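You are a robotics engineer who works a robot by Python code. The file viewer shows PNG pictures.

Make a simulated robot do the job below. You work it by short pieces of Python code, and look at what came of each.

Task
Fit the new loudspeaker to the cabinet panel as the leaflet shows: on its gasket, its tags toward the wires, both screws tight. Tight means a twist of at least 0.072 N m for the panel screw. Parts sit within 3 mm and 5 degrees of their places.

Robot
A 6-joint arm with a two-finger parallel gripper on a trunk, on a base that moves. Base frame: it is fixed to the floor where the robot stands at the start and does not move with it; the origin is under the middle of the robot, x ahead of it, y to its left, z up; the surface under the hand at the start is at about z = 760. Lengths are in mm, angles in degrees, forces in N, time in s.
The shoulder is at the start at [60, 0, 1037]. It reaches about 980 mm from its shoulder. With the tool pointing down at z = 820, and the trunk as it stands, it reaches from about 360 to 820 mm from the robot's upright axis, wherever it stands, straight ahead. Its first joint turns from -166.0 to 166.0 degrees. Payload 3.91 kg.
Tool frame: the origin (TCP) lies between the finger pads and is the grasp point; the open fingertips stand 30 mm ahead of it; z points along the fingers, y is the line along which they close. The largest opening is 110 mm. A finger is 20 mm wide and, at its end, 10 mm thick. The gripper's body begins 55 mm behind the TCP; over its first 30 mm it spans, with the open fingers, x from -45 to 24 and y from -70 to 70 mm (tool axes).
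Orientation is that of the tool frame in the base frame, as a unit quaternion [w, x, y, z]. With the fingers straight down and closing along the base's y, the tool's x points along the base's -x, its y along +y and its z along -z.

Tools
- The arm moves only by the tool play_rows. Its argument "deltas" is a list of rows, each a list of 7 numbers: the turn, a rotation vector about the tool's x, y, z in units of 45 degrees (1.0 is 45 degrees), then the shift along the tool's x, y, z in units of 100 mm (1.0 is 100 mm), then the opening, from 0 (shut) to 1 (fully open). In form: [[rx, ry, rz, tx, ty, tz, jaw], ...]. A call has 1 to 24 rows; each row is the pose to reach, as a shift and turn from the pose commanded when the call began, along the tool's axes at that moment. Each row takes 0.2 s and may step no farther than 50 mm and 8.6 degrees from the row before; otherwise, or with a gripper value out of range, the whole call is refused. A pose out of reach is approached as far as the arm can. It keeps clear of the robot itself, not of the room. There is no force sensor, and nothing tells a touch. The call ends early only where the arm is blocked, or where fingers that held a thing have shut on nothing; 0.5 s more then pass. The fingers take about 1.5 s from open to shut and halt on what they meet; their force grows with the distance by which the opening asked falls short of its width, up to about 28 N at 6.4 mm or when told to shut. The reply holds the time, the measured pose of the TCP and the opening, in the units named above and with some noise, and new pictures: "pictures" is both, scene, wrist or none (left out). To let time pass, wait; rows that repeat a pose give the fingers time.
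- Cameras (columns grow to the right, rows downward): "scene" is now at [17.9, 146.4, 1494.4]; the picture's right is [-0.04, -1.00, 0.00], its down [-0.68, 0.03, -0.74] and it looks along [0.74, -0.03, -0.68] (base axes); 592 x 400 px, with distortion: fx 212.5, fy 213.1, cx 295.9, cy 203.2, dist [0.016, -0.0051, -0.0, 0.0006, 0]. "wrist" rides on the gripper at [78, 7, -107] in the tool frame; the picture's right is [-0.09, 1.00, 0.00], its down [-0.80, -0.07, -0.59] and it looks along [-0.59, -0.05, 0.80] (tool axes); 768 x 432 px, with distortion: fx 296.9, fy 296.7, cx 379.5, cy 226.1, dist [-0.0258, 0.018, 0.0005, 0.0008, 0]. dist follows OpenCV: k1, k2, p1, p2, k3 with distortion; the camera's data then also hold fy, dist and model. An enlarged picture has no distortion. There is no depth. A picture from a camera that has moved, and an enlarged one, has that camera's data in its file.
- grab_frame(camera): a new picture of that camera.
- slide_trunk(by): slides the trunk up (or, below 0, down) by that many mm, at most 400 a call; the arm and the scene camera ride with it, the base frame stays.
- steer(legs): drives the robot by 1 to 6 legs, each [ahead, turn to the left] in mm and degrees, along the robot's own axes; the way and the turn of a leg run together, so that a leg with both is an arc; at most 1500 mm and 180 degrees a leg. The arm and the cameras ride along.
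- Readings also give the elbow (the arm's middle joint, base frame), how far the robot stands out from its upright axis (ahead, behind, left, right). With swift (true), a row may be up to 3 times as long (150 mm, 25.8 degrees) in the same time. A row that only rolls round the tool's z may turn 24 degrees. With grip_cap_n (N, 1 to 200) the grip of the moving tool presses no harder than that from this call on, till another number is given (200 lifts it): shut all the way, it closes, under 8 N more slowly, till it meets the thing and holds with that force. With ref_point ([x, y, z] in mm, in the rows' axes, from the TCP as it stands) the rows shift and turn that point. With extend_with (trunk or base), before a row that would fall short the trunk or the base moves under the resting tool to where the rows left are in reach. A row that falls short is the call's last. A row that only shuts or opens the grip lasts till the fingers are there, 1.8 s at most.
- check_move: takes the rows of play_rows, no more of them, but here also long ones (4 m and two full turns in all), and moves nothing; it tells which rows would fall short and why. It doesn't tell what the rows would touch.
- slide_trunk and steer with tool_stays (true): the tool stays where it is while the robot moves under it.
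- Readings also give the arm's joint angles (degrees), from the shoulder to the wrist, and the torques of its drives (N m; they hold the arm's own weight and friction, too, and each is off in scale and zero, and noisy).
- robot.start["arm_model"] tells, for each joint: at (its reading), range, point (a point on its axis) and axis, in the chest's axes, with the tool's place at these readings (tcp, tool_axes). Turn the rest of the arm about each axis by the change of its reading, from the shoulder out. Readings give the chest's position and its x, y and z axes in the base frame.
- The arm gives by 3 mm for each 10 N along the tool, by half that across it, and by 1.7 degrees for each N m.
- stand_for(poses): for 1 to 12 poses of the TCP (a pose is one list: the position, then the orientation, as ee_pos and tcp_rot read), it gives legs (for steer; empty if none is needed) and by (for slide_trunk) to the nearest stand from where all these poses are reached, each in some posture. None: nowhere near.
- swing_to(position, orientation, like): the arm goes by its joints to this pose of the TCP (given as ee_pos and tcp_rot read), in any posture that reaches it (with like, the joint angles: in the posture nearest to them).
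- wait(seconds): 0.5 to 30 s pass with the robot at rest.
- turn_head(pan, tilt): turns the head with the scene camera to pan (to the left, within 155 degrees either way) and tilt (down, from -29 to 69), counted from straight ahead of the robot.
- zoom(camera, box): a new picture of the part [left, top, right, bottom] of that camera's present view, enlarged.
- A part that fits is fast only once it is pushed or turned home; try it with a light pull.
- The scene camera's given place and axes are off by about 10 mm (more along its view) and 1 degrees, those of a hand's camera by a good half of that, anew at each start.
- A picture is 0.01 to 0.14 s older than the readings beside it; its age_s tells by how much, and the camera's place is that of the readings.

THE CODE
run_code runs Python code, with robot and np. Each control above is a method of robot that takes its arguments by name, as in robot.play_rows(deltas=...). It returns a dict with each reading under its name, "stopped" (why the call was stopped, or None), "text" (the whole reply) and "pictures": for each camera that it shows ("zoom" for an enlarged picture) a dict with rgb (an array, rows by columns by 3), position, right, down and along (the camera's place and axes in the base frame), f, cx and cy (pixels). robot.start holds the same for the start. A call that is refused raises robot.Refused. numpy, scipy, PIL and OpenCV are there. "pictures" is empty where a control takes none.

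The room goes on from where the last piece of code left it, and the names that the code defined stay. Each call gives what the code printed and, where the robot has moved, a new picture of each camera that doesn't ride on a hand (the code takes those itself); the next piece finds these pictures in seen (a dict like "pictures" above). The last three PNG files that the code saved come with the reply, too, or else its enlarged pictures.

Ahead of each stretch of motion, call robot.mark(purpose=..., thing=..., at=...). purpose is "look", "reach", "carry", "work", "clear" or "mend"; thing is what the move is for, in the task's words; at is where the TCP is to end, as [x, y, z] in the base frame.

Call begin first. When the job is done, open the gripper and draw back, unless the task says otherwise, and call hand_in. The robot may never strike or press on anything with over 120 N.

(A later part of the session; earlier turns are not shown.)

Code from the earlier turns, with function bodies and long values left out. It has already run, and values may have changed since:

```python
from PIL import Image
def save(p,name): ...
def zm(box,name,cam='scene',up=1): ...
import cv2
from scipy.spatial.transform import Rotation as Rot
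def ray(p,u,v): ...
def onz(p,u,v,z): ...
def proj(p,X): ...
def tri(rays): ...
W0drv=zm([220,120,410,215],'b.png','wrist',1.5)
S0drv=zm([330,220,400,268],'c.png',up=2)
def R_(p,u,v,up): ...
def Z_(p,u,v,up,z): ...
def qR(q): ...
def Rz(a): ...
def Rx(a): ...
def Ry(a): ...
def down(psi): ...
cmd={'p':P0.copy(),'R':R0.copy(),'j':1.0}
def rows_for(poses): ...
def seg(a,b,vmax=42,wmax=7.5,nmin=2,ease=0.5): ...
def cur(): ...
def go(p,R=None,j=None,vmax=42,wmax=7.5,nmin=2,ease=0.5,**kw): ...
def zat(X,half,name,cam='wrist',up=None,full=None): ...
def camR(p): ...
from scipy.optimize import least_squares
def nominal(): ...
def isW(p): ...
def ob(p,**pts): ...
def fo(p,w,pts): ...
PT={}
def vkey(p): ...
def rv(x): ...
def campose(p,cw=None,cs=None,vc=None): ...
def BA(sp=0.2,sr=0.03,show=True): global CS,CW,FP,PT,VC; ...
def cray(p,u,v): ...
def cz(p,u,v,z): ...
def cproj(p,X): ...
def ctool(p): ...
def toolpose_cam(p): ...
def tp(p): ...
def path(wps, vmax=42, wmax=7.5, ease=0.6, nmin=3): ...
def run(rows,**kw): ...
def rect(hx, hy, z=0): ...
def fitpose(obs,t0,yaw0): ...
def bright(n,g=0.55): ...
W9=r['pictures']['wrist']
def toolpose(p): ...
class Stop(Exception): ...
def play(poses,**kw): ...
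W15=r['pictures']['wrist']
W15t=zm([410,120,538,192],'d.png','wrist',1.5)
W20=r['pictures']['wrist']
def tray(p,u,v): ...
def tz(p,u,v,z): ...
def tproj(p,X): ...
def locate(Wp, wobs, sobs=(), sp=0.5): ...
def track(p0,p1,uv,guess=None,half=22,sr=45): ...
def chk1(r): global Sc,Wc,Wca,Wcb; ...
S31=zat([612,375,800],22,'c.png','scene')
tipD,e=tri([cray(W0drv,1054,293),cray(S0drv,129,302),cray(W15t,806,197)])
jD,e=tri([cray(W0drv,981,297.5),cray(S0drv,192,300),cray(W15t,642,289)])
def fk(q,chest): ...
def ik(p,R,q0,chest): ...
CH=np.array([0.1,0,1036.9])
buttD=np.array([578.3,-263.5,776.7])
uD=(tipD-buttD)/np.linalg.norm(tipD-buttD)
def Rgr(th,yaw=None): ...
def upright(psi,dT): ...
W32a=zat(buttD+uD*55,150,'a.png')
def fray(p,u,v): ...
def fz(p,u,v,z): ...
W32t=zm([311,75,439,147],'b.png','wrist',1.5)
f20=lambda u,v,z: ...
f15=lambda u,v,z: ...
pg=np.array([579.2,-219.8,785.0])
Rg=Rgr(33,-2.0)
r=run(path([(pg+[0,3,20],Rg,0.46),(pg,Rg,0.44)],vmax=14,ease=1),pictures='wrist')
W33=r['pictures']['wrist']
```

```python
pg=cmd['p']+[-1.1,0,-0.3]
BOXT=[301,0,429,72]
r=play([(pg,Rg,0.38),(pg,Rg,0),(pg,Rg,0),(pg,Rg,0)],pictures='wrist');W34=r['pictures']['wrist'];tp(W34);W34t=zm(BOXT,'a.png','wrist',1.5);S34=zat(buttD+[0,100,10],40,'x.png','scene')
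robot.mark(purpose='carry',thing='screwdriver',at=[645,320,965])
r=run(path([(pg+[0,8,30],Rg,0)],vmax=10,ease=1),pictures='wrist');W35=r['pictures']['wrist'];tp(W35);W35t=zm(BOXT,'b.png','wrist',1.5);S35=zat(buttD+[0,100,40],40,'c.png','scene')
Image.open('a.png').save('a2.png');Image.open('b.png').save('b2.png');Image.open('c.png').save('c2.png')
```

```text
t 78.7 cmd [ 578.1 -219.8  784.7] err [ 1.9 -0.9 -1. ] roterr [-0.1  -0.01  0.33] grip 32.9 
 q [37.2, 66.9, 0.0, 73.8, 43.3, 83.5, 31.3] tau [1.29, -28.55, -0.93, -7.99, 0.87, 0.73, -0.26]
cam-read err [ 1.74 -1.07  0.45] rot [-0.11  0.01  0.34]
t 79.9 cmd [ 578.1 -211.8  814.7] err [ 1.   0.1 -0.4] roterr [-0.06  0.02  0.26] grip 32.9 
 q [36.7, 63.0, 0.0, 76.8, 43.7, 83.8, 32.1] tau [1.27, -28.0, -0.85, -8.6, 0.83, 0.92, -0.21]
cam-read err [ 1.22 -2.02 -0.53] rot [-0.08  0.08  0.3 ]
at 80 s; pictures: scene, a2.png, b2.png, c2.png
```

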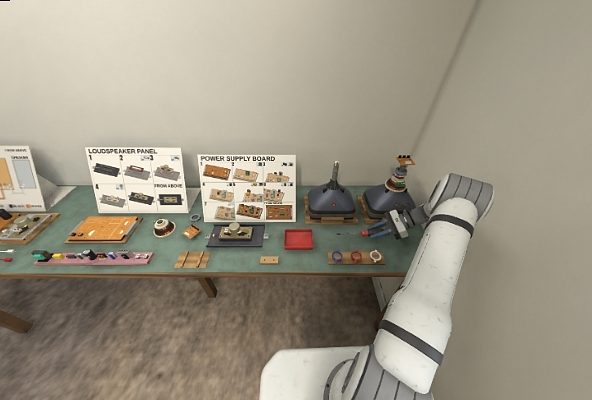

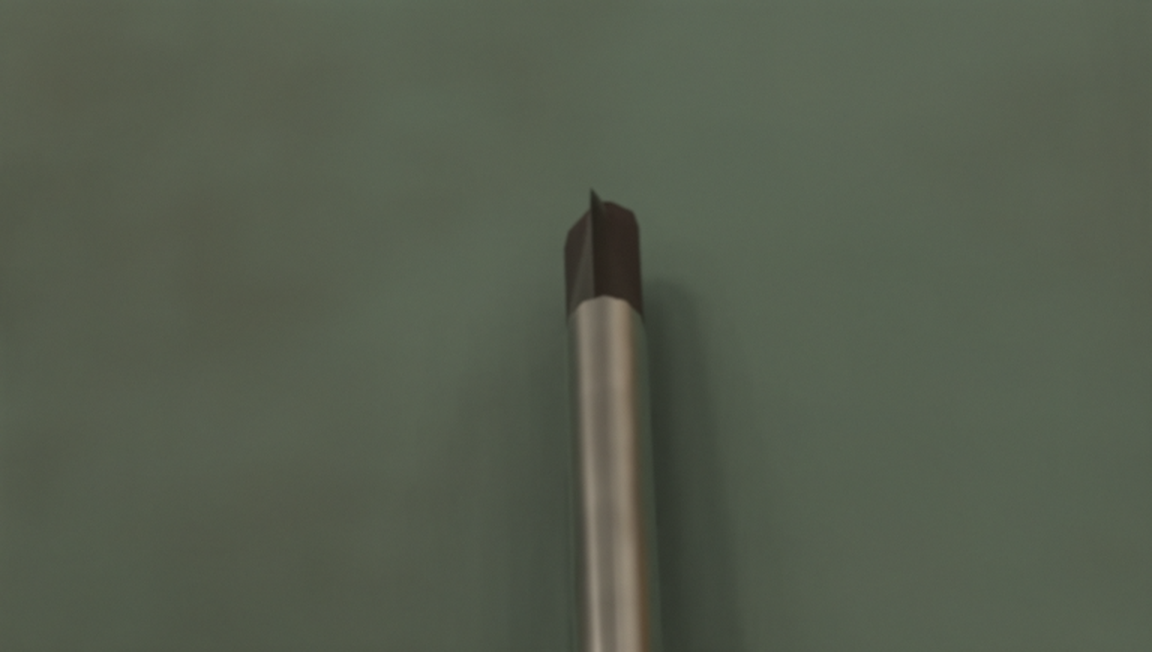

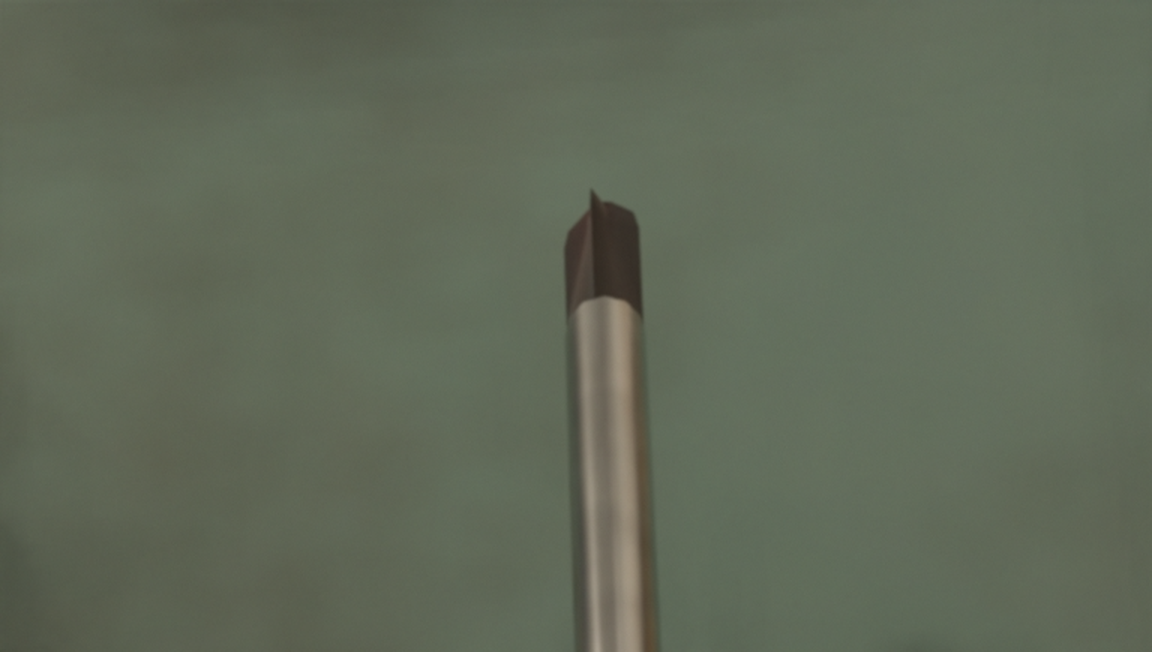

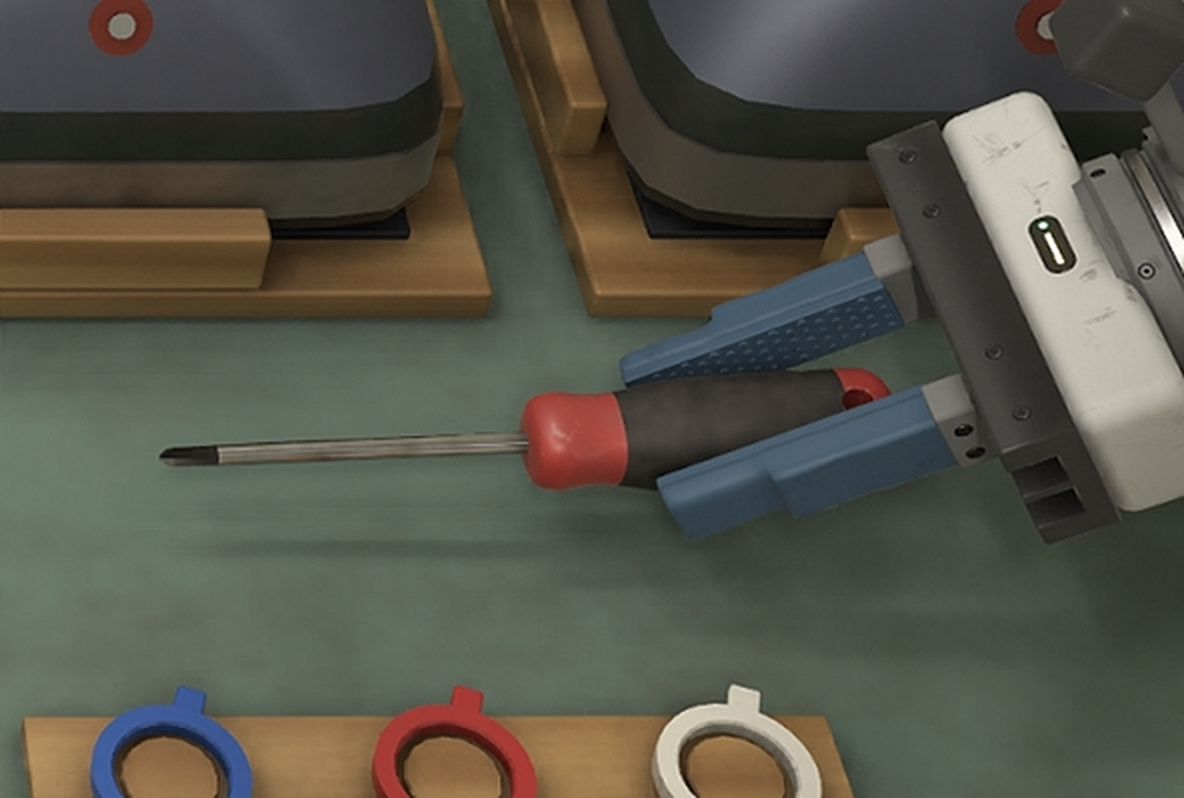

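```python
t,R=locate(W35,[],[(S35,[9.8,17.1,30],(620,370)),(S35,[9.8,-17.1,30],(656,481))])
def totool(ray_,t,R):return R.T@(ray_[0]-t),R.T@ray_[1]
tipT,e=tri([tray(W35t,601,205),totool(cray(S35,159,457),t,R)]);print('tipT',tipT,e)
jT,e=tri([tray(W35t,604.5,322),totool(cray(S35,218,455.5),t,R)]);print('jT',jT,e)
W35h=zm([290,85,470,186],'a.png','wrist',1.5)
t4,R4=toolpose(W34);print('from table',R4.T@(np.array([585.2,-55.8,764.5])-t4),R4.T@uD)
o,d=totool(cray(S35,528,441.5),t,R);nT=o+d*(0-o[1])/d[1];print('neck',nT,tproj(W35h,nT));dT=(tipT-nT)/np.linalg.norm(tipT-nT);print(dT,np.degrees(np.arctan2(dT[0],dT[2])))
o,d=totool(cray(S35,159,457),t,R);x_=o+d*(0-o[1])/d[1];print(x_,np.degrees(np.arctan2(*(x_-nT)[[0,2]])))
```

```text
tool [ 579.6  -212.06  814.29] -cmd [ 1.5  -0.26 -0.41] res [ 0.78  1.4   0.11  0.03 -0.19  0.03  1.94  4.46 -0.3  -3.69]
tipT [ 72.45  -0.47 148.98] [0.21, 0.21]
jT [ 65.22  -0.86 134.42] [0.78, 0.78]
from table [ 73.47   0.49 149.16] [0.49 0.01 0.87]
neck [20.38  0.   58.86] [528.87 353.7 ]
[ 0.5  -0.    0.87] 30.0136626076005
[ 71.54   0.   149.24] 29.50988599471758
at 80 s; pictures: a.png
```

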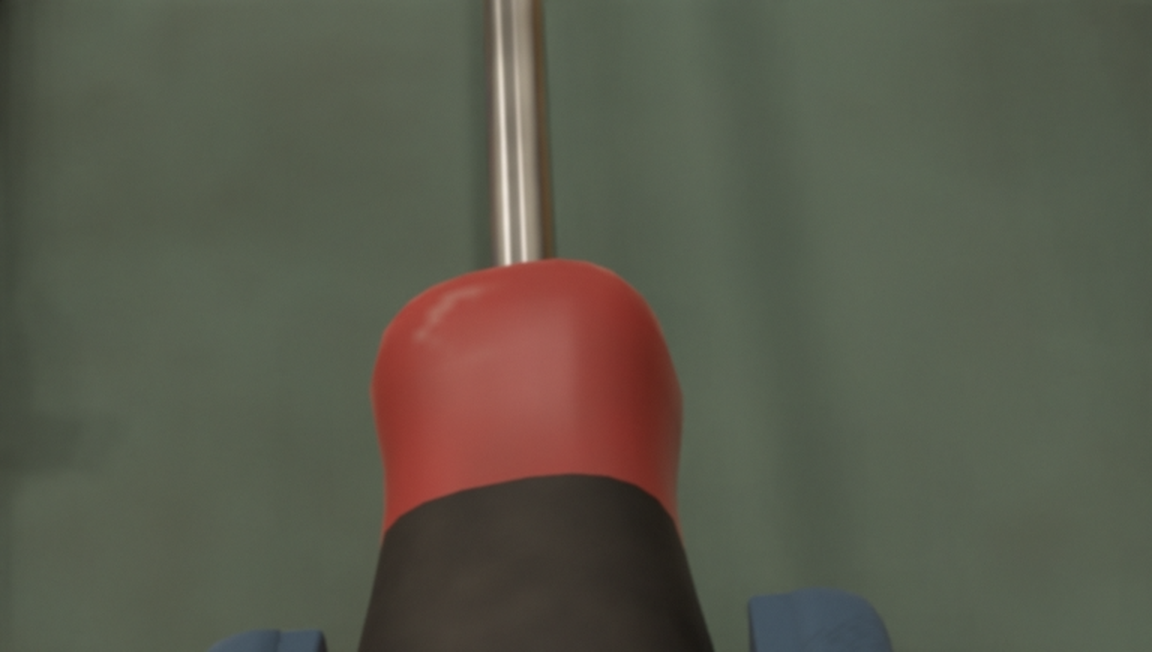

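```python
tipT=np.array([72.5,-0.4,149.0]);dT=np.array([np.sin(np.radians(29.4)),-0.003,np.cos(np.radians(29.4))]);dT/=np.linalg.norm(dT)
PG=pg.copy()
cmd['p']=cmd['p']+[0.5,-0.3,0];cmd['R']=Rz(0.12)@cmd['R']
SF=np.array([631.6,317.3,796.6]);SN=np.array([593.15,432.3,796.6])
def dpose(tip,psi):
    R=upright(psi,dT);return (np.array(tip,float)-R@tipT,R,0)
qa,_=ik(cmd['p'],cmd['R'],r['joint angles'],CH);end=dpose(SF+[0,0,30],154);qb,e=ik(end[0],end[1],[-22,55,0,55,20,87,-132],CH);print(qa,qb,e)
def jpath(qa,qb,n,ease=0.4,bump=np.zeros(7)):
    t=np.linspace(0,1,n+1)[1:];s=(1-ease)*t+ease*(3*t*t-2*t**3);return [fk(qa+(qb-qa)*x+bump*4*x*(1-x),CH) for x in s]
J=jpath(qa,qb,33,bump=np.array([0,-22,0,22,0,-5,0.]));pr=cur()
for p_,R_c,pts in J:
    print(np.round(p_),'tip',np.round(p_+R_c@tipT),'cam',np.round(p_+R_c@[95,7,-107]),'wrist',np.round(pts[4]),round(np.linalg.norm(p_-pr[0])),round(np.degrees(Rot.from_matrix(pr[1].T@R_c).magnitude()),1));pr=(p_,R_c)
```

```text
[36.82 63.02  0.   76.9  43.75 83.83 32.09] [ -21.86   56.83    0.     47.33   21.36   96.22 -133.64] 2.2737367544323206e-13
[ 581. -202.  827.] tip [578. -38. 805.] cam [ 582. -238.  966.] wrist [ 579. -373.  941.] 16 4.5
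[ 584. -191.  841.] tip [572. -28. 815.] cam [ 578. -226.  980.] wrist [ 585. -360.  957.] 17 5.0
[ 587. -179.  854.] tip [566. -17. 826.] cam [ 574. -212.  993.] wrist [ 592. -346.  973.] 19 5.4
[ 589. -166.  869.] tip [558.  -6. 836.] cam [ 569. -198. 1007.] wrist [ 598. -331.  990.] 19 5.9
[ 591. -152.  883.] tip [550.   4. 846.] cam [ 564. -185. 1020.] wrist [ 604. -314. 1007.] 20 6.3
[ 592. -137.  897.] tip [541.  15. 855.] cam [ 558. -171. 1032.] wrist [ 610. -297. 1024.] 21 6.6
[ 593. -121.  911.] tip [532.  25. 863.] cam [ 551. -158. 1043.] wrist [ 616. -279. 1041.] 21 7.0
[ 594. -105.  925.] tip [523.  34. 871.] cam [ 546. -145. 1053.] wrist [ 621. -259. 1057.] 21 7.3
[595. -89. 938.] tip [515.  43. 877.] cam [ 540. -134. 1062.] wrist [ 626. -239. 1073.] 21 7.6
[596. -72. 950.] tip [507.  50. 882.] cam [ 536. -123. 1069.] wrist [ 631. -219. 1088.] 21 7.8
[596. -55. 961.] tip [501.  57. 886.] cam [ 532. -113. 1076.] wrist [ 636. -198. 1103.] 21 8.0
[597. -38. 972.] tip [496.  64. 889.] cam [ 531. -104. 1080.] wrist [ 641. -177. 1116.] 20 8.2
[598. -21. 982.] tip [493.  69. 891.] cam [ 531.  -96. 1084.] wrist [ 646. -156. 1129.] 20 8.3
[599.  -4. 991.] tip [491.  75. 892.] cam [ 534.  -88. 1087.] wrist [ 651. -134. 1140.] 20 8.4
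[600.  14. 999.] tip [492.  80. 893.] cam [ 539.  -80. 1089.] wrist [ 656. -112. 1151.] 19 8.5
[ 602.   31. 1007.] tip [494.  85. 893.] cam [ 546.  -72. 1090.] wrist [ 661.  -90. 1161.] 19 8.6
[ 604.   48. 1013.] tip [499.  91. 892.] cam [ 556.  -62. 1090.] wrist [ 667.  -68. 1169.] 19 8.6
[ 606.   66. 1018.] tip [506.  98. 891.] cam [ 568.  -52. 1090.] wrist [ 673.  -46. 1177.] 18 8.6
[ 609.   83. 1023.] tip [514. 106. 889.] cam [ 581.  -41. 1089.] wrist [ 678.  -23. 1184.] 18 8.5
[ 612.  101. 1026.] tip [523. 115. 887.] cam [ 596.  -27. 1088.] wrist [ 684.   -1. 1189.] 18 8.4
[ 615.  119. 1029.] tip [534. 126. 885.] cam [ 613.  -13. 1086.] wrist [ 690.   22. 1193.] 18 8.3
[ 619.  136. 1030.] tip [545. 138. 882.] cam [ 630.    4. 1084.] wrist [ 696.   45. 1197.] 18 8.2
[ 622.  154. 1031.] tip [557. 152. 878.] cam [ 647.   23. 1082.] wrist [ 702.   68. 1199.] 18 8.0
[ 626.  172. 1030.] tip [569. 166. 875.] cam [ 664.   43. 1079.] wrist [ 707.   91. 1200.] 18 7.8
[ 629.  190. 1029.] tip [580. 182. 871.] cam [ 681.   65. 1076.] wrist [ 712.  113. 1200.] 18 7.5
[ 632.  208. 1026.] tip [590. 199. 866.] cam [ 696.   88. 1072.] wrist [ 717.  136. 1199.] 18 7.3
[ 635.  225. 1023.] tip [600. 217. 861.] cam [ 710.  112. 1068.] wrist [ 721.  158. 1196.] 18 7.0
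[ 637.  242. 1019.] tip [608. 235. 856.] cam [ 722.  136. 1064.] wrist [ 724.  179. 1193.] 17 6.6
[ 639.  258. 1014.] tip [615. 253. 850.] cam [ 733.  160. 1059.] wrist [ 727.  199. 1190.] 17 6.3
[ 640.  273. 1009.] tip [621. 270. 844.] cam [ 742.  183. 1054.] wrist [ 729.  219. 1185.] 16 5.9
[ 640.  288. 1003.] tip [626. 287. 838.] cam [ 749.  206. 1049.] wrist [ 730.  237. 1181.] 15 5.4
[641. 301. 998.] tip [629. 303. 832.] cam [ 755.  228. 1044.] wrist [ 731.  254. 1176.] 15 5.0
[641. 313. 992.] tip [632. 317. 827.] cam [ 759.  248. 1039.] wrist [ 731.  269. 1171.] 13 4.5
at 80 s; pictures: none, as the robot has not moved
```

```python
J=jpath(qa,qb,35,bump=np.array([0,-20,0,20,0,-5,0.]))
rows=[(a,b,0) for a,b,_ in J]+[dpose(SF+[0,0,z],154) for z in (22,15,10,7.5,7)]
robot.mark(purpose='carry',thing='screwdriver',at=[float(x) for x in rows[-1][0]])
r=run(rows,pictures='wrist');W36=r['pictures']['wrist'];tp(W36);save(W36,'w.png');W36t=zm(BOXT,'a.png','wrist',1.5);S36=zat(SF+[0,10,15],18,'c.png','scene')
```

```text
t 85.2 cmd [ 628.76  148.41 1022.35] err [ 2.24 -0.41 -0.75] roterr [-0.14  0.05  0.07] grip 32.9 
 q [-5.3, 42.4, 0.0, 71.7, 27.5, 88.8, -86.9] tau [1.64, -26.22, -0.72, -10.28, 0.87, 0.33, -0.18]
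t 88.7 cmd [640.62 313.02 969.  ] err [-0.02  0.78 -0.  ] roterr [0.23 0.23 0.03] grip 32.9 
 q [-21.9, 57.6, 0.0, 49.5, 21.5, 93.5, -134.8] tau [1.3, -30.39, -0.93, -10.52, 0.68, 0.27, -0.24]
cam-read err [-1.   -0.25  0.86] rot [ 0.27  0.09 -0.02]
at 89 s; pictures: scene, w.png, a.png, c.png
```

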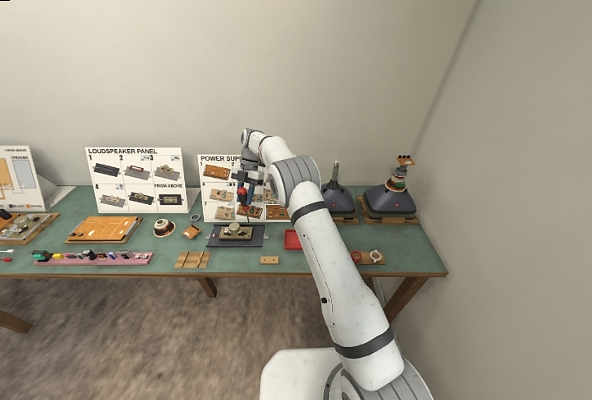

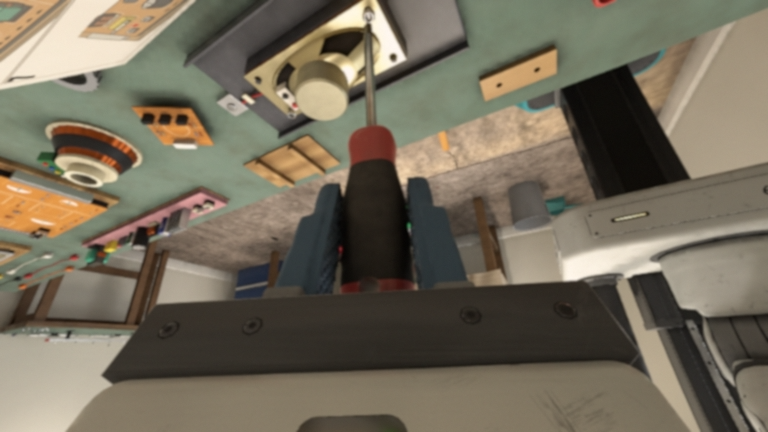

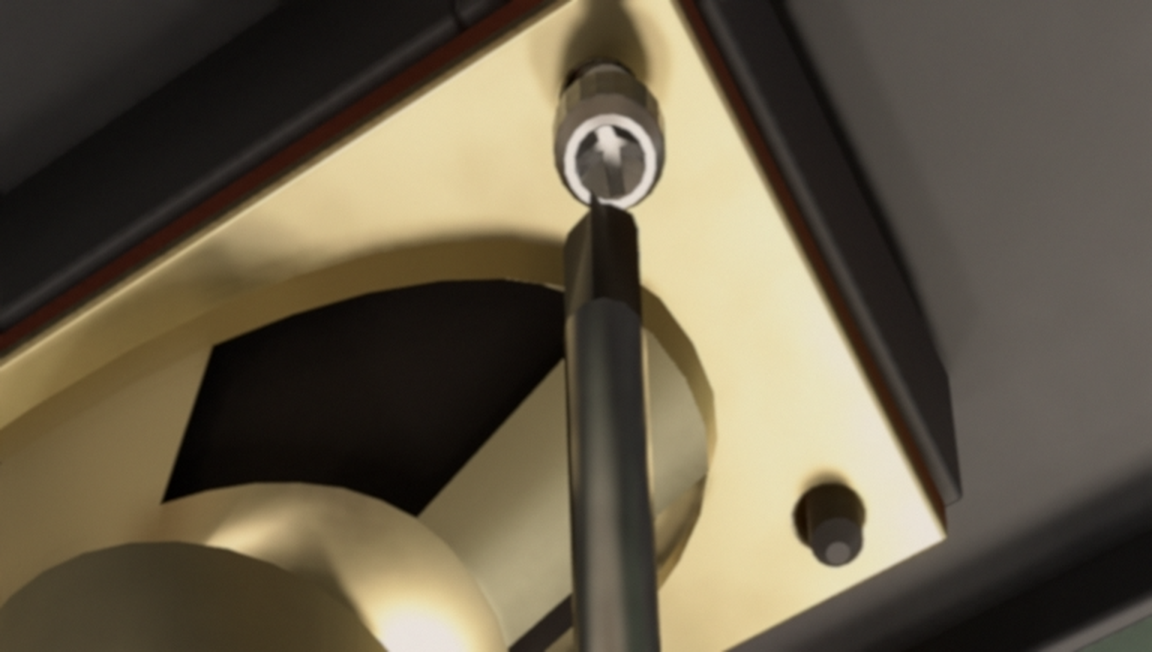

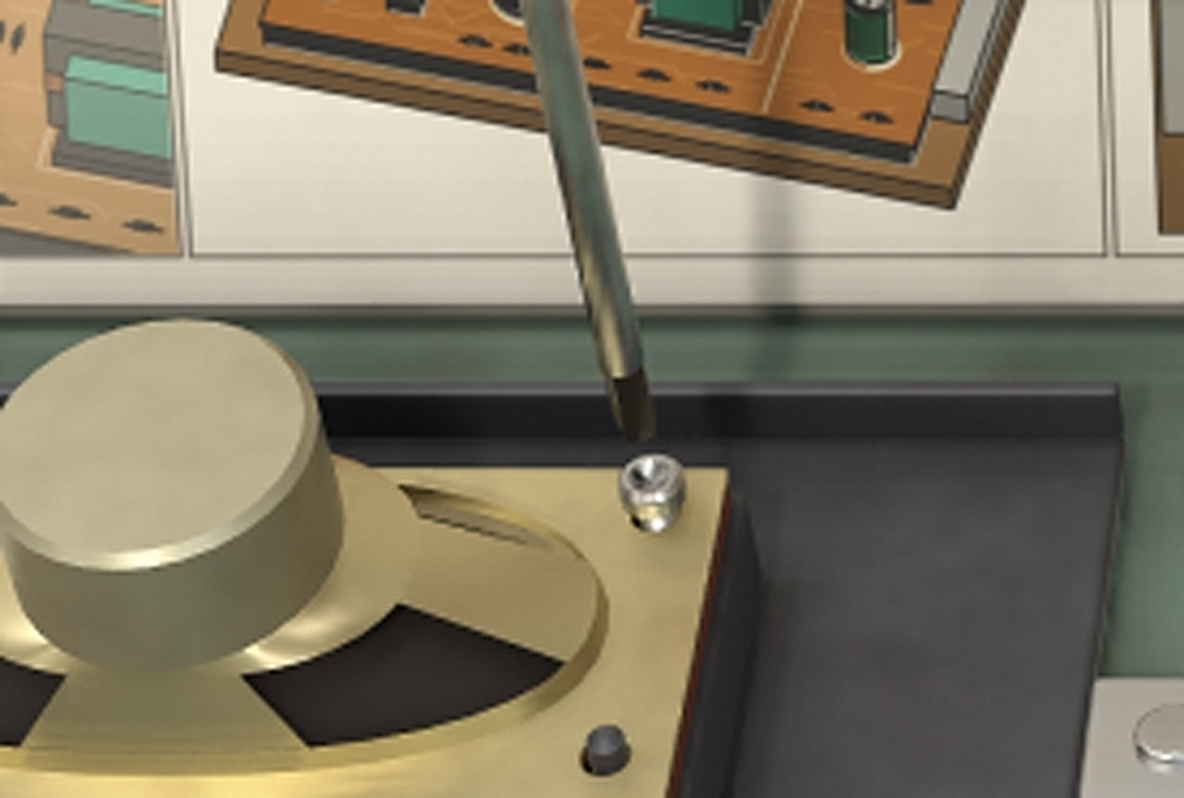

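```python
def rel(S_,Wp,wh,wt,Sp,sh,st):
    def res(d):return np.r_[cproj(Wp,S_+d)-cproj(Wp,S_)-(np.array(wt)-wh),cproj(Sp,S_+d)-cproj(Sp,S_)-(np.array(st)-sh)]
    s=least_squares(res,np.zeros(3));print('tip-head',s.x,'res',s.fun);return s.x
d=rel(SF,W36t,(610,162),(601,207),S36,(651,476),(642,443))
d2=rel(SF,W36t,(610,162),(604.5,324),S36,(651,476),(627,369))
print(cproj(S36,SF+d+[0,0,75]),cproj(S36,SF+d+[0,0,70]))
print(tri([cray(W36t,610,162),cray(S36,651,476)]),tri([cray(W36t,838,551),cray(S36,605,735)]),tri([cray(W36t,946,538),cray(S31,960,589)]),PT['pinNRtop'],PT['scNR'])
a=cz(W36t,604,128,793.5);b=cz(W36t,611,160,793.5);print('slot',np.degrees(np.arctan2(*(a-b)[[1,0]])))
```

```text
tip-head [0.65 0.55 6.1 ] res [ 0.44 -0.25 -0.87 -0.19]
tip-head [ 0.94  0.46 20.77] res [ 0.23 -0.13 -0.47 -0.11]
[555.79  55.39] [561.65  82.65]
(array([630.15, 317.06, 798.42]), [0.45, 0.45]) (array([588.2 , 318.44, 795.36]), [0.4, 0.4]) (array([580.7 , 310.59, 790.76]), [0.3, 0.3]) [589.66 318.59 793.62] [581.77 310.47 789.03]
slot -19.386766435043214
at 89 s; pictures: none, as the robot has not moved
```

```python
def look(S_,r,tag=''):
    global Wl,Wt,Sl
    Wl=r['pictures']['wrist'];toolpose(Wl);Wt=robot.zoom(camera='wrist',box=BOXT)['pictures']['zoom']
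    f=robot.grab_frame(camera='scene')['pictures']['scene'];u,v=proj(f,S_+[0,10,15]);Sl=robot.zoom(camera='scene',box=[float(u-18),float(v-12.16),float(u+18),float(v+12.16)])['pictures']['zoom']
    a=Image.fromarray(Wt['rgb'][20:240,295:515]).resize((660,660),Image.LANCZOS);u,v=np.round((cproj(Sl,S_)+.5)/2).astype(int);b=Image.fromarray(Sl['rgb']).crop((u-55,v-65,u+55,v+45)).resize((660,660),Image.LANCZOS)
    im=Image.new('RGB',(1320,660));im.paste(a,(0,0));im.paste(b,(660,0));im.save('v%s.png'%tag)
    t,R=toolpose(Wl);print('tip by readings - screw',t+R@tipT-S_);return Wt,Sl
off=np.array([-0.5,-0.4,0])
robot.mark(purpose='work',thing='second screw',at=[float(x) for x in dpose(SF,154)[0]])
r=play([dpose(SF+off+[0,0,z],154) for z in (5,2.5,0.5,-1.2,-2.5,-3.3)],pictures='wrist');A1=look(SF,r)
```

```text
t 90.0 cmd [640.12 312.62 958.7 ] err [ 0.58 -0.52  2.3 ] roterr [0.23 0.23 0.03] grip 32.9 
 q [-21.8, 58.1, 0.0, 49.8, 21.4, 92.9, -135.1] tau [1.92, -29.04, -0.82, -10.09, 0.68, 0.0, -0.31]
tip by readings - screw [-0.87 -0.34 -1.03]
at 90 s; pictures: scene, v.png
```

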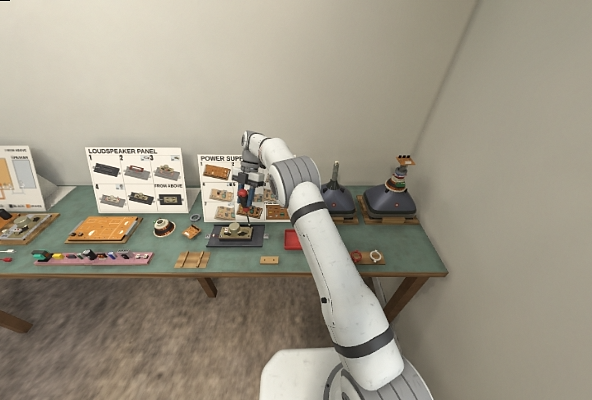

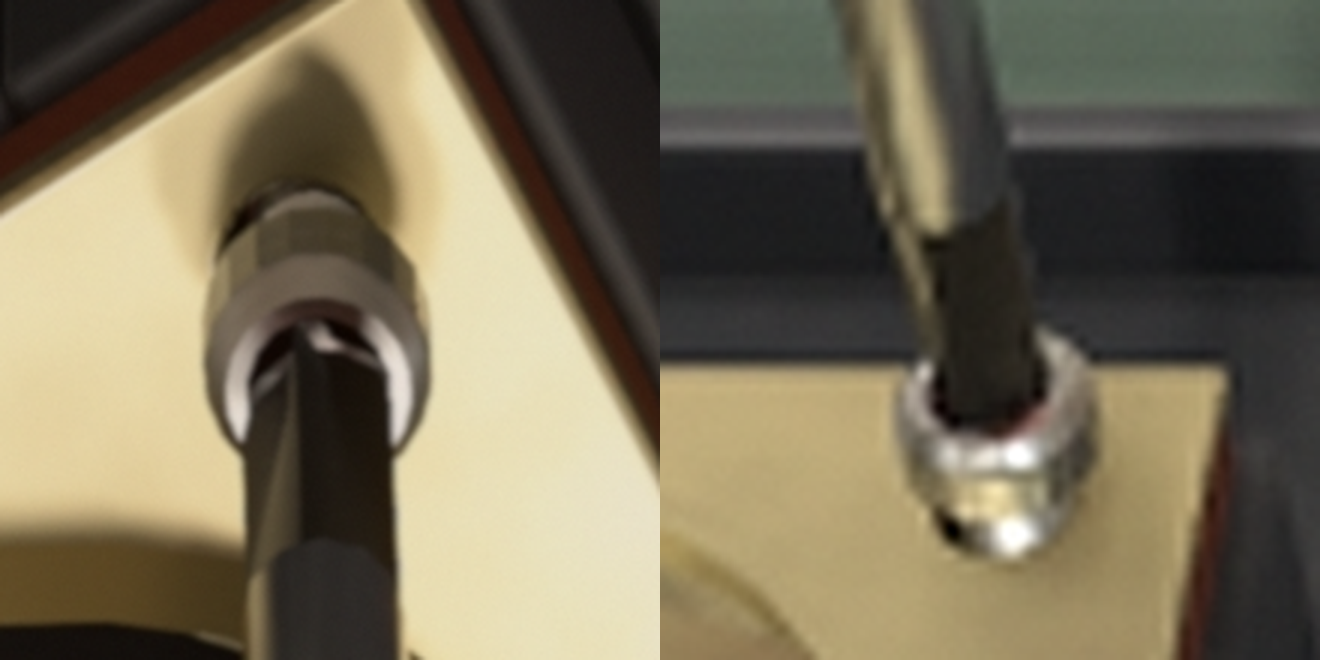

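```python
def arc(S_,p0,p1,z0,z1,step=8.2,ease=0.15):
    n=2
    while True:
        t=np.linspace(0,1,n+1);s=(1-ease)*t+ease*(3*t*t-2*t**3)
        if np.diff(s).max()*abs(p1-p0)<=step:break
        n+=1
    return [dpose(S_+[0,0,z0+(z1-z0)*x],p0+(p1-p0)*x) for x in s[1:]]
off=np.array([-0.3,-0.2,0])
r=play([dpose(SF+off+[0,0,-4.8],154)]+arc(SF+off,154,64,-5,-5.3),pictures='wrist');A2=look(SF,r)
```

```text
t 93.0 cmd [627.02 308.08 956.7 ] err [-0.82  0.42  1.8 ] roterr [ 0.12 -0.54 -0.15] grip 33.0 
 q [-22.6, 34.5, 0.0, 95.5, 37.4, 32.4, -70.4] tau [2.34, -19.82, -0.83, -7.98, 0.22, -0.27, -0.31]
tip by readings - screw [ 1.29  0.34 -2.94]
at 93 s; pictures: scene, v.png
```

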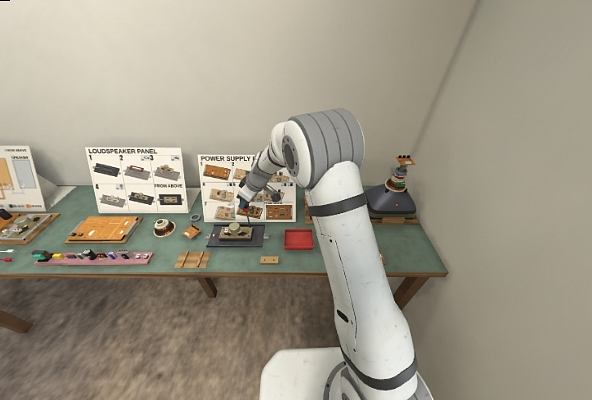

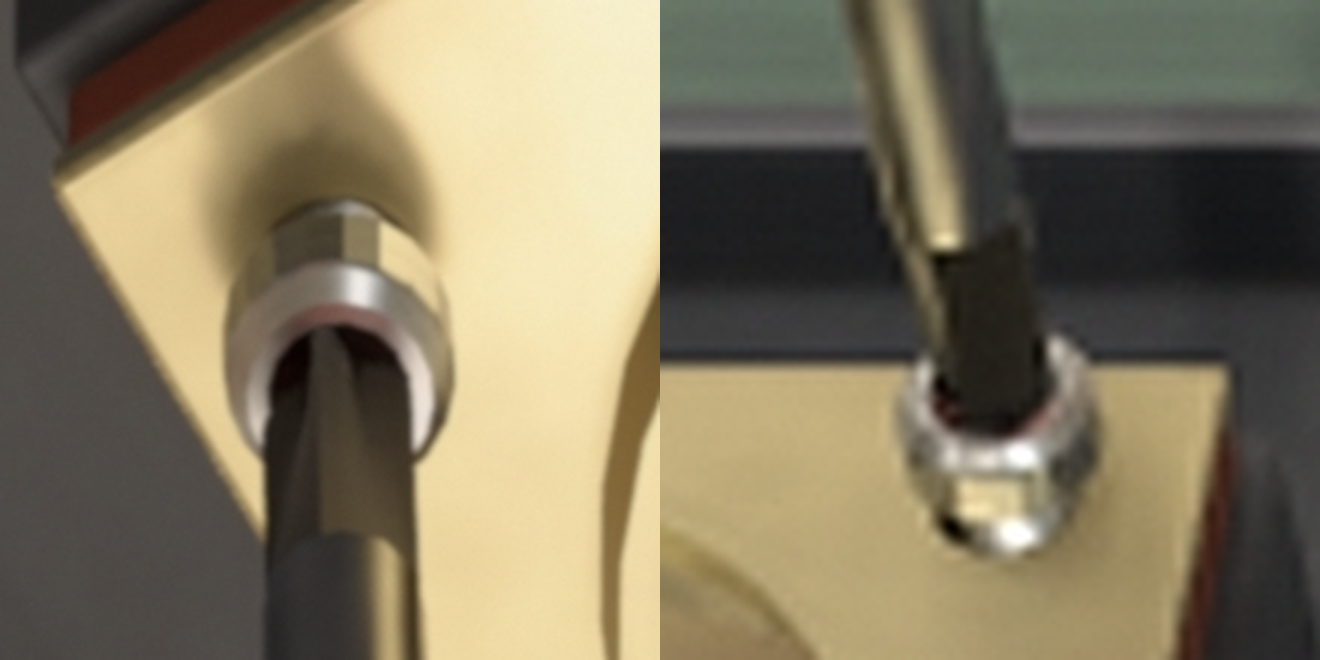

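```python
tipT=tipT+[0,0.5,0]
off=np.array([-0.3,-0.2,0])
rows=arc(SF+off,64,-116,-5.6,-6.3,step=8.4);print(len(rows))
r=play(rows,pictures='wrist');A3=look(SF,r)
def headz(Sp,S_,ref,refuv):
    # height change of the head's front band against the flange corner, from the scene pictures
    pass
def strip(L,S_,name='s.png'):
    im=Image.new('RGB',(300*len(L),420))
    for i,Sp in enumerate(L):
        u,v=(cproj(Sp,S_)+.5)/2-.5;M=np.array([[7.5,0,150-7.5*u],[0,7.5,160-7.5*v]]);im.paste(Image.fromarray(cv2.warpAffine(Sp['rgb'],M,(300,420),flags=cv2.INTER_CUBIC)),(300*i,0))
    im.save(name)
strip([S36,A1[1],A2[1],A3[1]],SF);print('px per mm',(cproj(S36,SF)-cproj(S36,SF+[0,0,1]))*3.75)
```

```text
24
t 98.4 cmd [635.13 326.34 955.7 ] err [1.17 0.76 4.3 ] roterr [ 0.06 -0.17 -0.07] grip 32.9 
 q [-34.0, 64.3, 0.0, 37.5, -14.7, 103.5, 149.9] tau [3.06, -25.62, -0.92, -8.39, -0.15, -0.49, -0.15]
tip by readings - screw [ 0.65  0.01 -2.73]
px per mm [ 3.9  18.14]
at 98 s; pictures: scene, v.png, s.png
```

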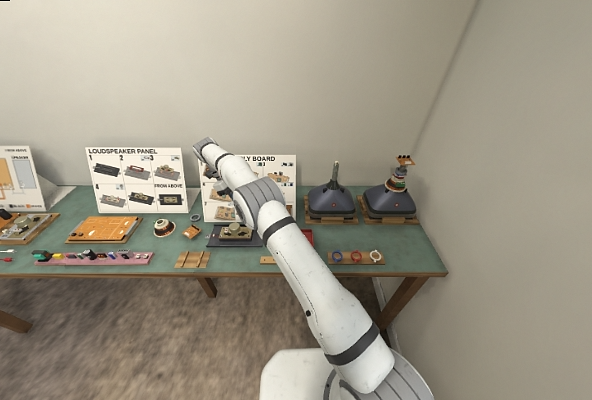

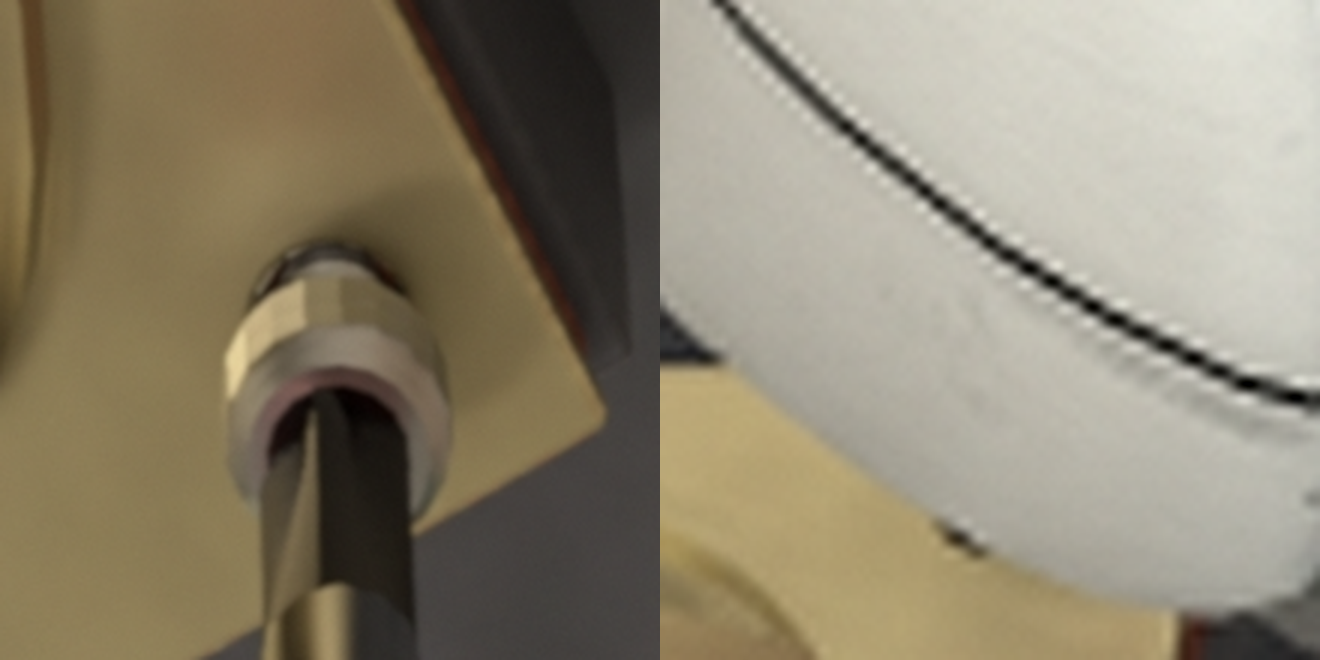

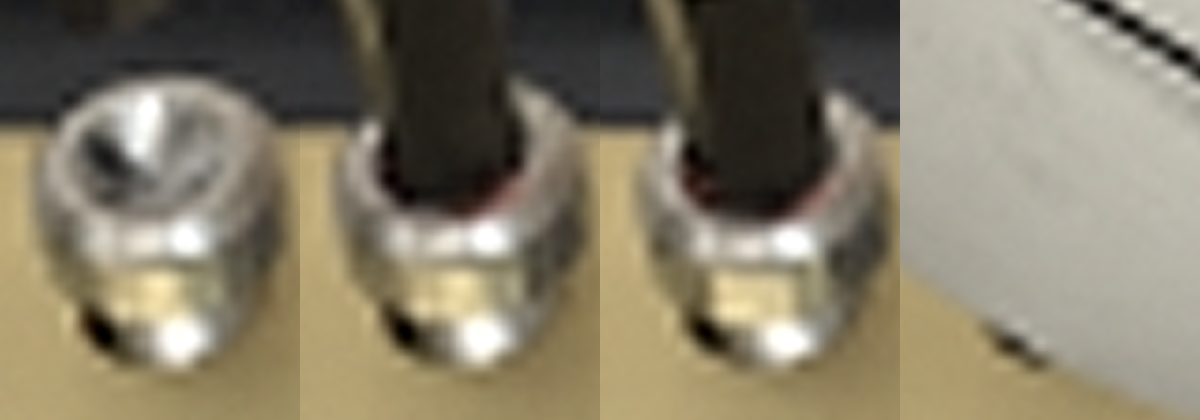

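```python
Wh=zm([290,85,470,186],'a.png','wrist',1.5)
for uv in [(560,476),(390,520),(525,262),(670,520)]:track(W35h,Wh,uv,sr=15)
Image.fromarray(Wt['rgb']).resize((1152,652),Image.LANCZOS).save('b.png')
```

```text
track (560, 476) [559.13 478.49] 0.99
track (390, 520) [393.01 518.6 ] 0.75
track (525, 262) [502.5 272.5] 0.55
track (670, 520) [657.98 508.07] 0.72
at 98 s; pictures: a.png, b.png
```

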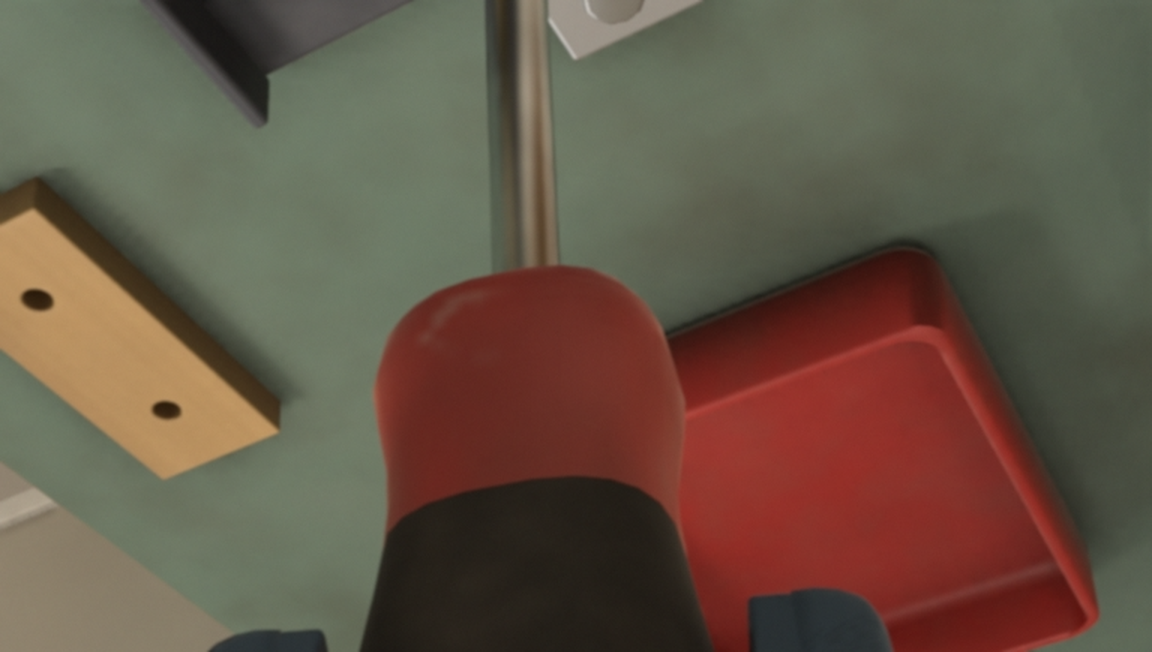

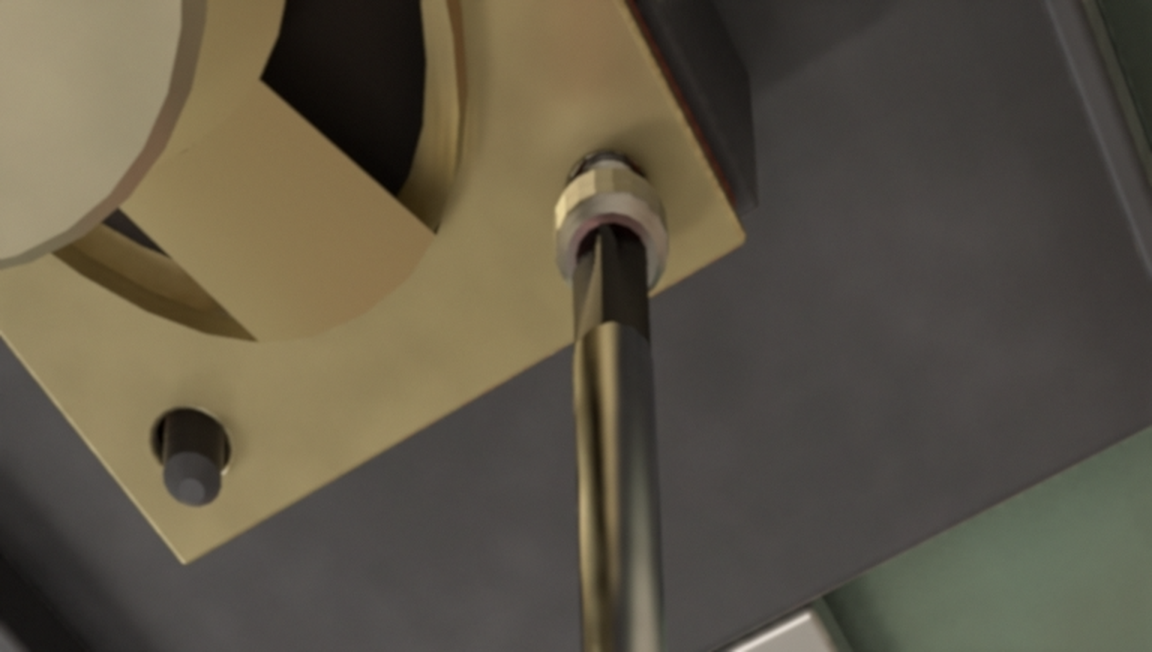

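```python
BOXH=[290,130,470,231]
def dvec(a):return np.array([np.sin(np.radians(a)),0,np.cos(np.radians(a))])
def nvec(a):return np.array([np.cos(np.radians(a)),0,-np.sin(np.radians(a))])
from scipy.optimize import brentq
tip0=np.array([72.5,-0.4,149.0])
sB=brentq(lambda s:tproj(W35h,tip0-s*dvec(29.4)+12.5*nvec(29.4))[1]-476,100,160);sJ=brentq(lambda s:tproj(W35t,tip0-s*dvec(29.4)+3*nvec(29.4))[1]-296,5,30);print(sB,sJ)
def brow(p):
    c=p['rgb'][:,345:375].astype(float).mean(1);red=c[:,0]/(c.sum(1)+1e-6);g=np.convolve(red,[1,1,0,-1,-1],'same');i=np.argmin(g[5:-5])+5;return (i+.5)*1.5-.5
print(brow(W35h),brow(Wh))
def inhand(S_,r,depth=-3.0,name='h.png'):
    p=zm(BOXH,name,'wrist',1.5);t,R=toolpose(r['pictures']['wrist']);tp_=R.T@(S_+[0,0,depth]-t);v=brow(p)
    a=brentq(lambda a:tproj(p,tp_-sB*dvec(a)+12.5*nvec(a))[1]-v,-15,45)
    print('tip in tool',tp_,'angle',round(a,1),'axis x at z=22:',round(tp_[0]-(tp_[2]-22)*np.tan(np.radians(a)),1),'shaft dir',R@dvec(a));return tp_,a
inhand(SF,r)
PV=np.array([1.0,0,22.0])
def swivel(deg,n):
    c=cmd['p']+cmd['R']@PV;out=[]
    for x in np.linspace(0,1,n+1)[1:]:
        R=cmd['R']@Ry(deg*x);out.append((c-R@PV,R,0))
    return out
print(cmd['R'][:,2],swivel(10,3)[-1][1][:,2])
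robot.mark(purpose='work',thing='screwdriver',at=[631.6,317.3,961])
r=play(swivel(10,4),pictures='wrist');tp_,a_=inhand(SF,r);zat(SF,64,'a.png');save(r['pictures']['wrist'],'w.png')
```

```text
127.48716122175324 15.64822156953464
477.25 480.25
tip in tool [ 72.38  -0.48 149.38] angle 29.7 axis x at z=22: -0.2 shaft dir [ 0.01  0.01 -1.  ]
[-0.21 -0.44 -0.87] [-0.14 -0.3  -0.94]
t 99.5 cmd [633.57 323.13 957.13] err [-0.07 -0.73  2.87] roterr [-0.63 -0.83 -0.04] grip 32.6 
 q [-32.8, 55.5, 0.0, 52.7, -11.0, 88.2, 150.9] tau [0.57, -23.68, -0.87, -8.89, 1.08, -0.25, -0.37]
tip in tool [ 51.28  -2.99 158.45] angle 21.2 axis x at z=22: -1.6 shaft dir [ 0.03  0.02 -1.  ]
at 100 s; pictures: scene, h.png, a.png, w.png
```

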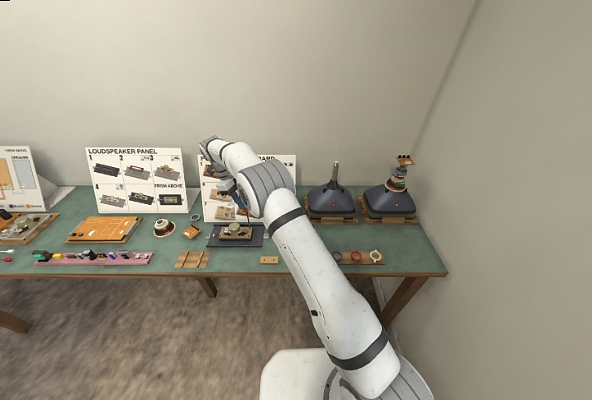

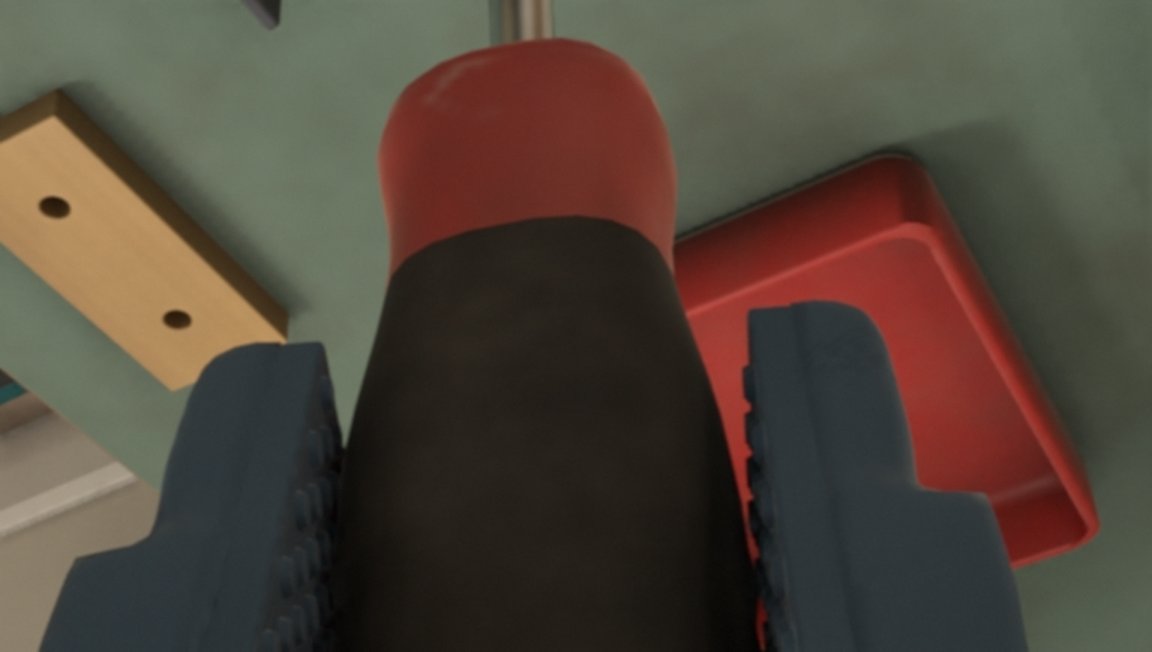

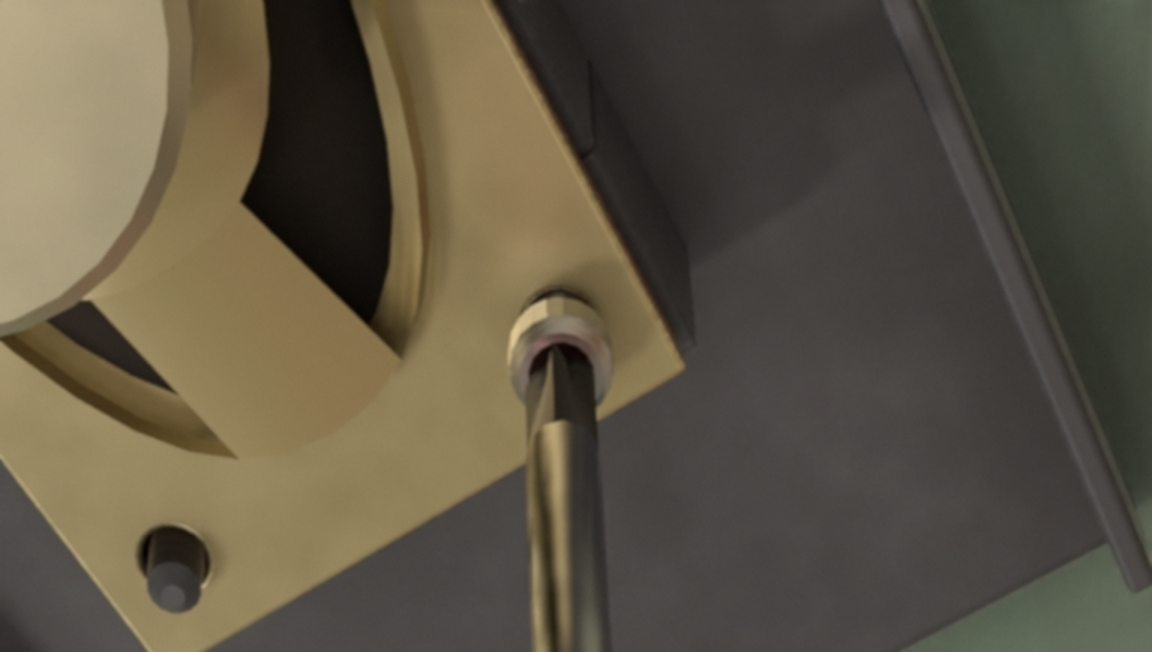

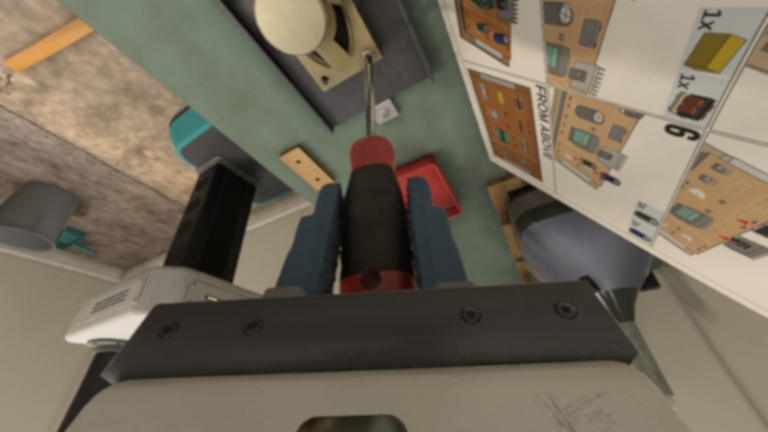

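```python
def spose(tilt,pv,L,z=-6.0,psi=-116):
    R=down(psi)@Ry(-tilt);return (SF+[0,0,z+L]-R@np.array(pv,float),R,0)
x=spose(19.4,[-4.7,0,14],154.9);print(x[0]-cmd['p'],Rot.from_matrix(x[1]@cmd['R'].T).as_rotvec(degrees=True))
r=play(seg(cur(),spose(8.5,[-4.9,0,14],154.9),nmin=5,ease=0.3),pictures='wrist');tp_,a_=inhand(SF,r);Wz=zat(SF,64,'a.png');Sz=zat(SF+[0,0,110],50,'c.png','scene')
```

```text
[2.01 2.33 0.02] [ 0.08  0.15 -0.05]
t 100.9 cmd [634.63 323.52 958.62] err [-0.93 -0.12  1.68] roterr [-0.78 -0.48 -0.36] grip 32.0 
 q [-31.1, 49.5, 0.0, 62.8, -5.7, 75.0, 149.3] tau [0.53, -23.58, -0.87, -8.89, 1.1, -0.39, -0.33]
tip in tool [ 20.18  -2.29 165.33] angle 9.8 axis x at z=22: -4.5 shaft dir [ 0.02  0.01 -1.  ]
at 101 s; pictures: scene, h.png, a.png, c.png
```

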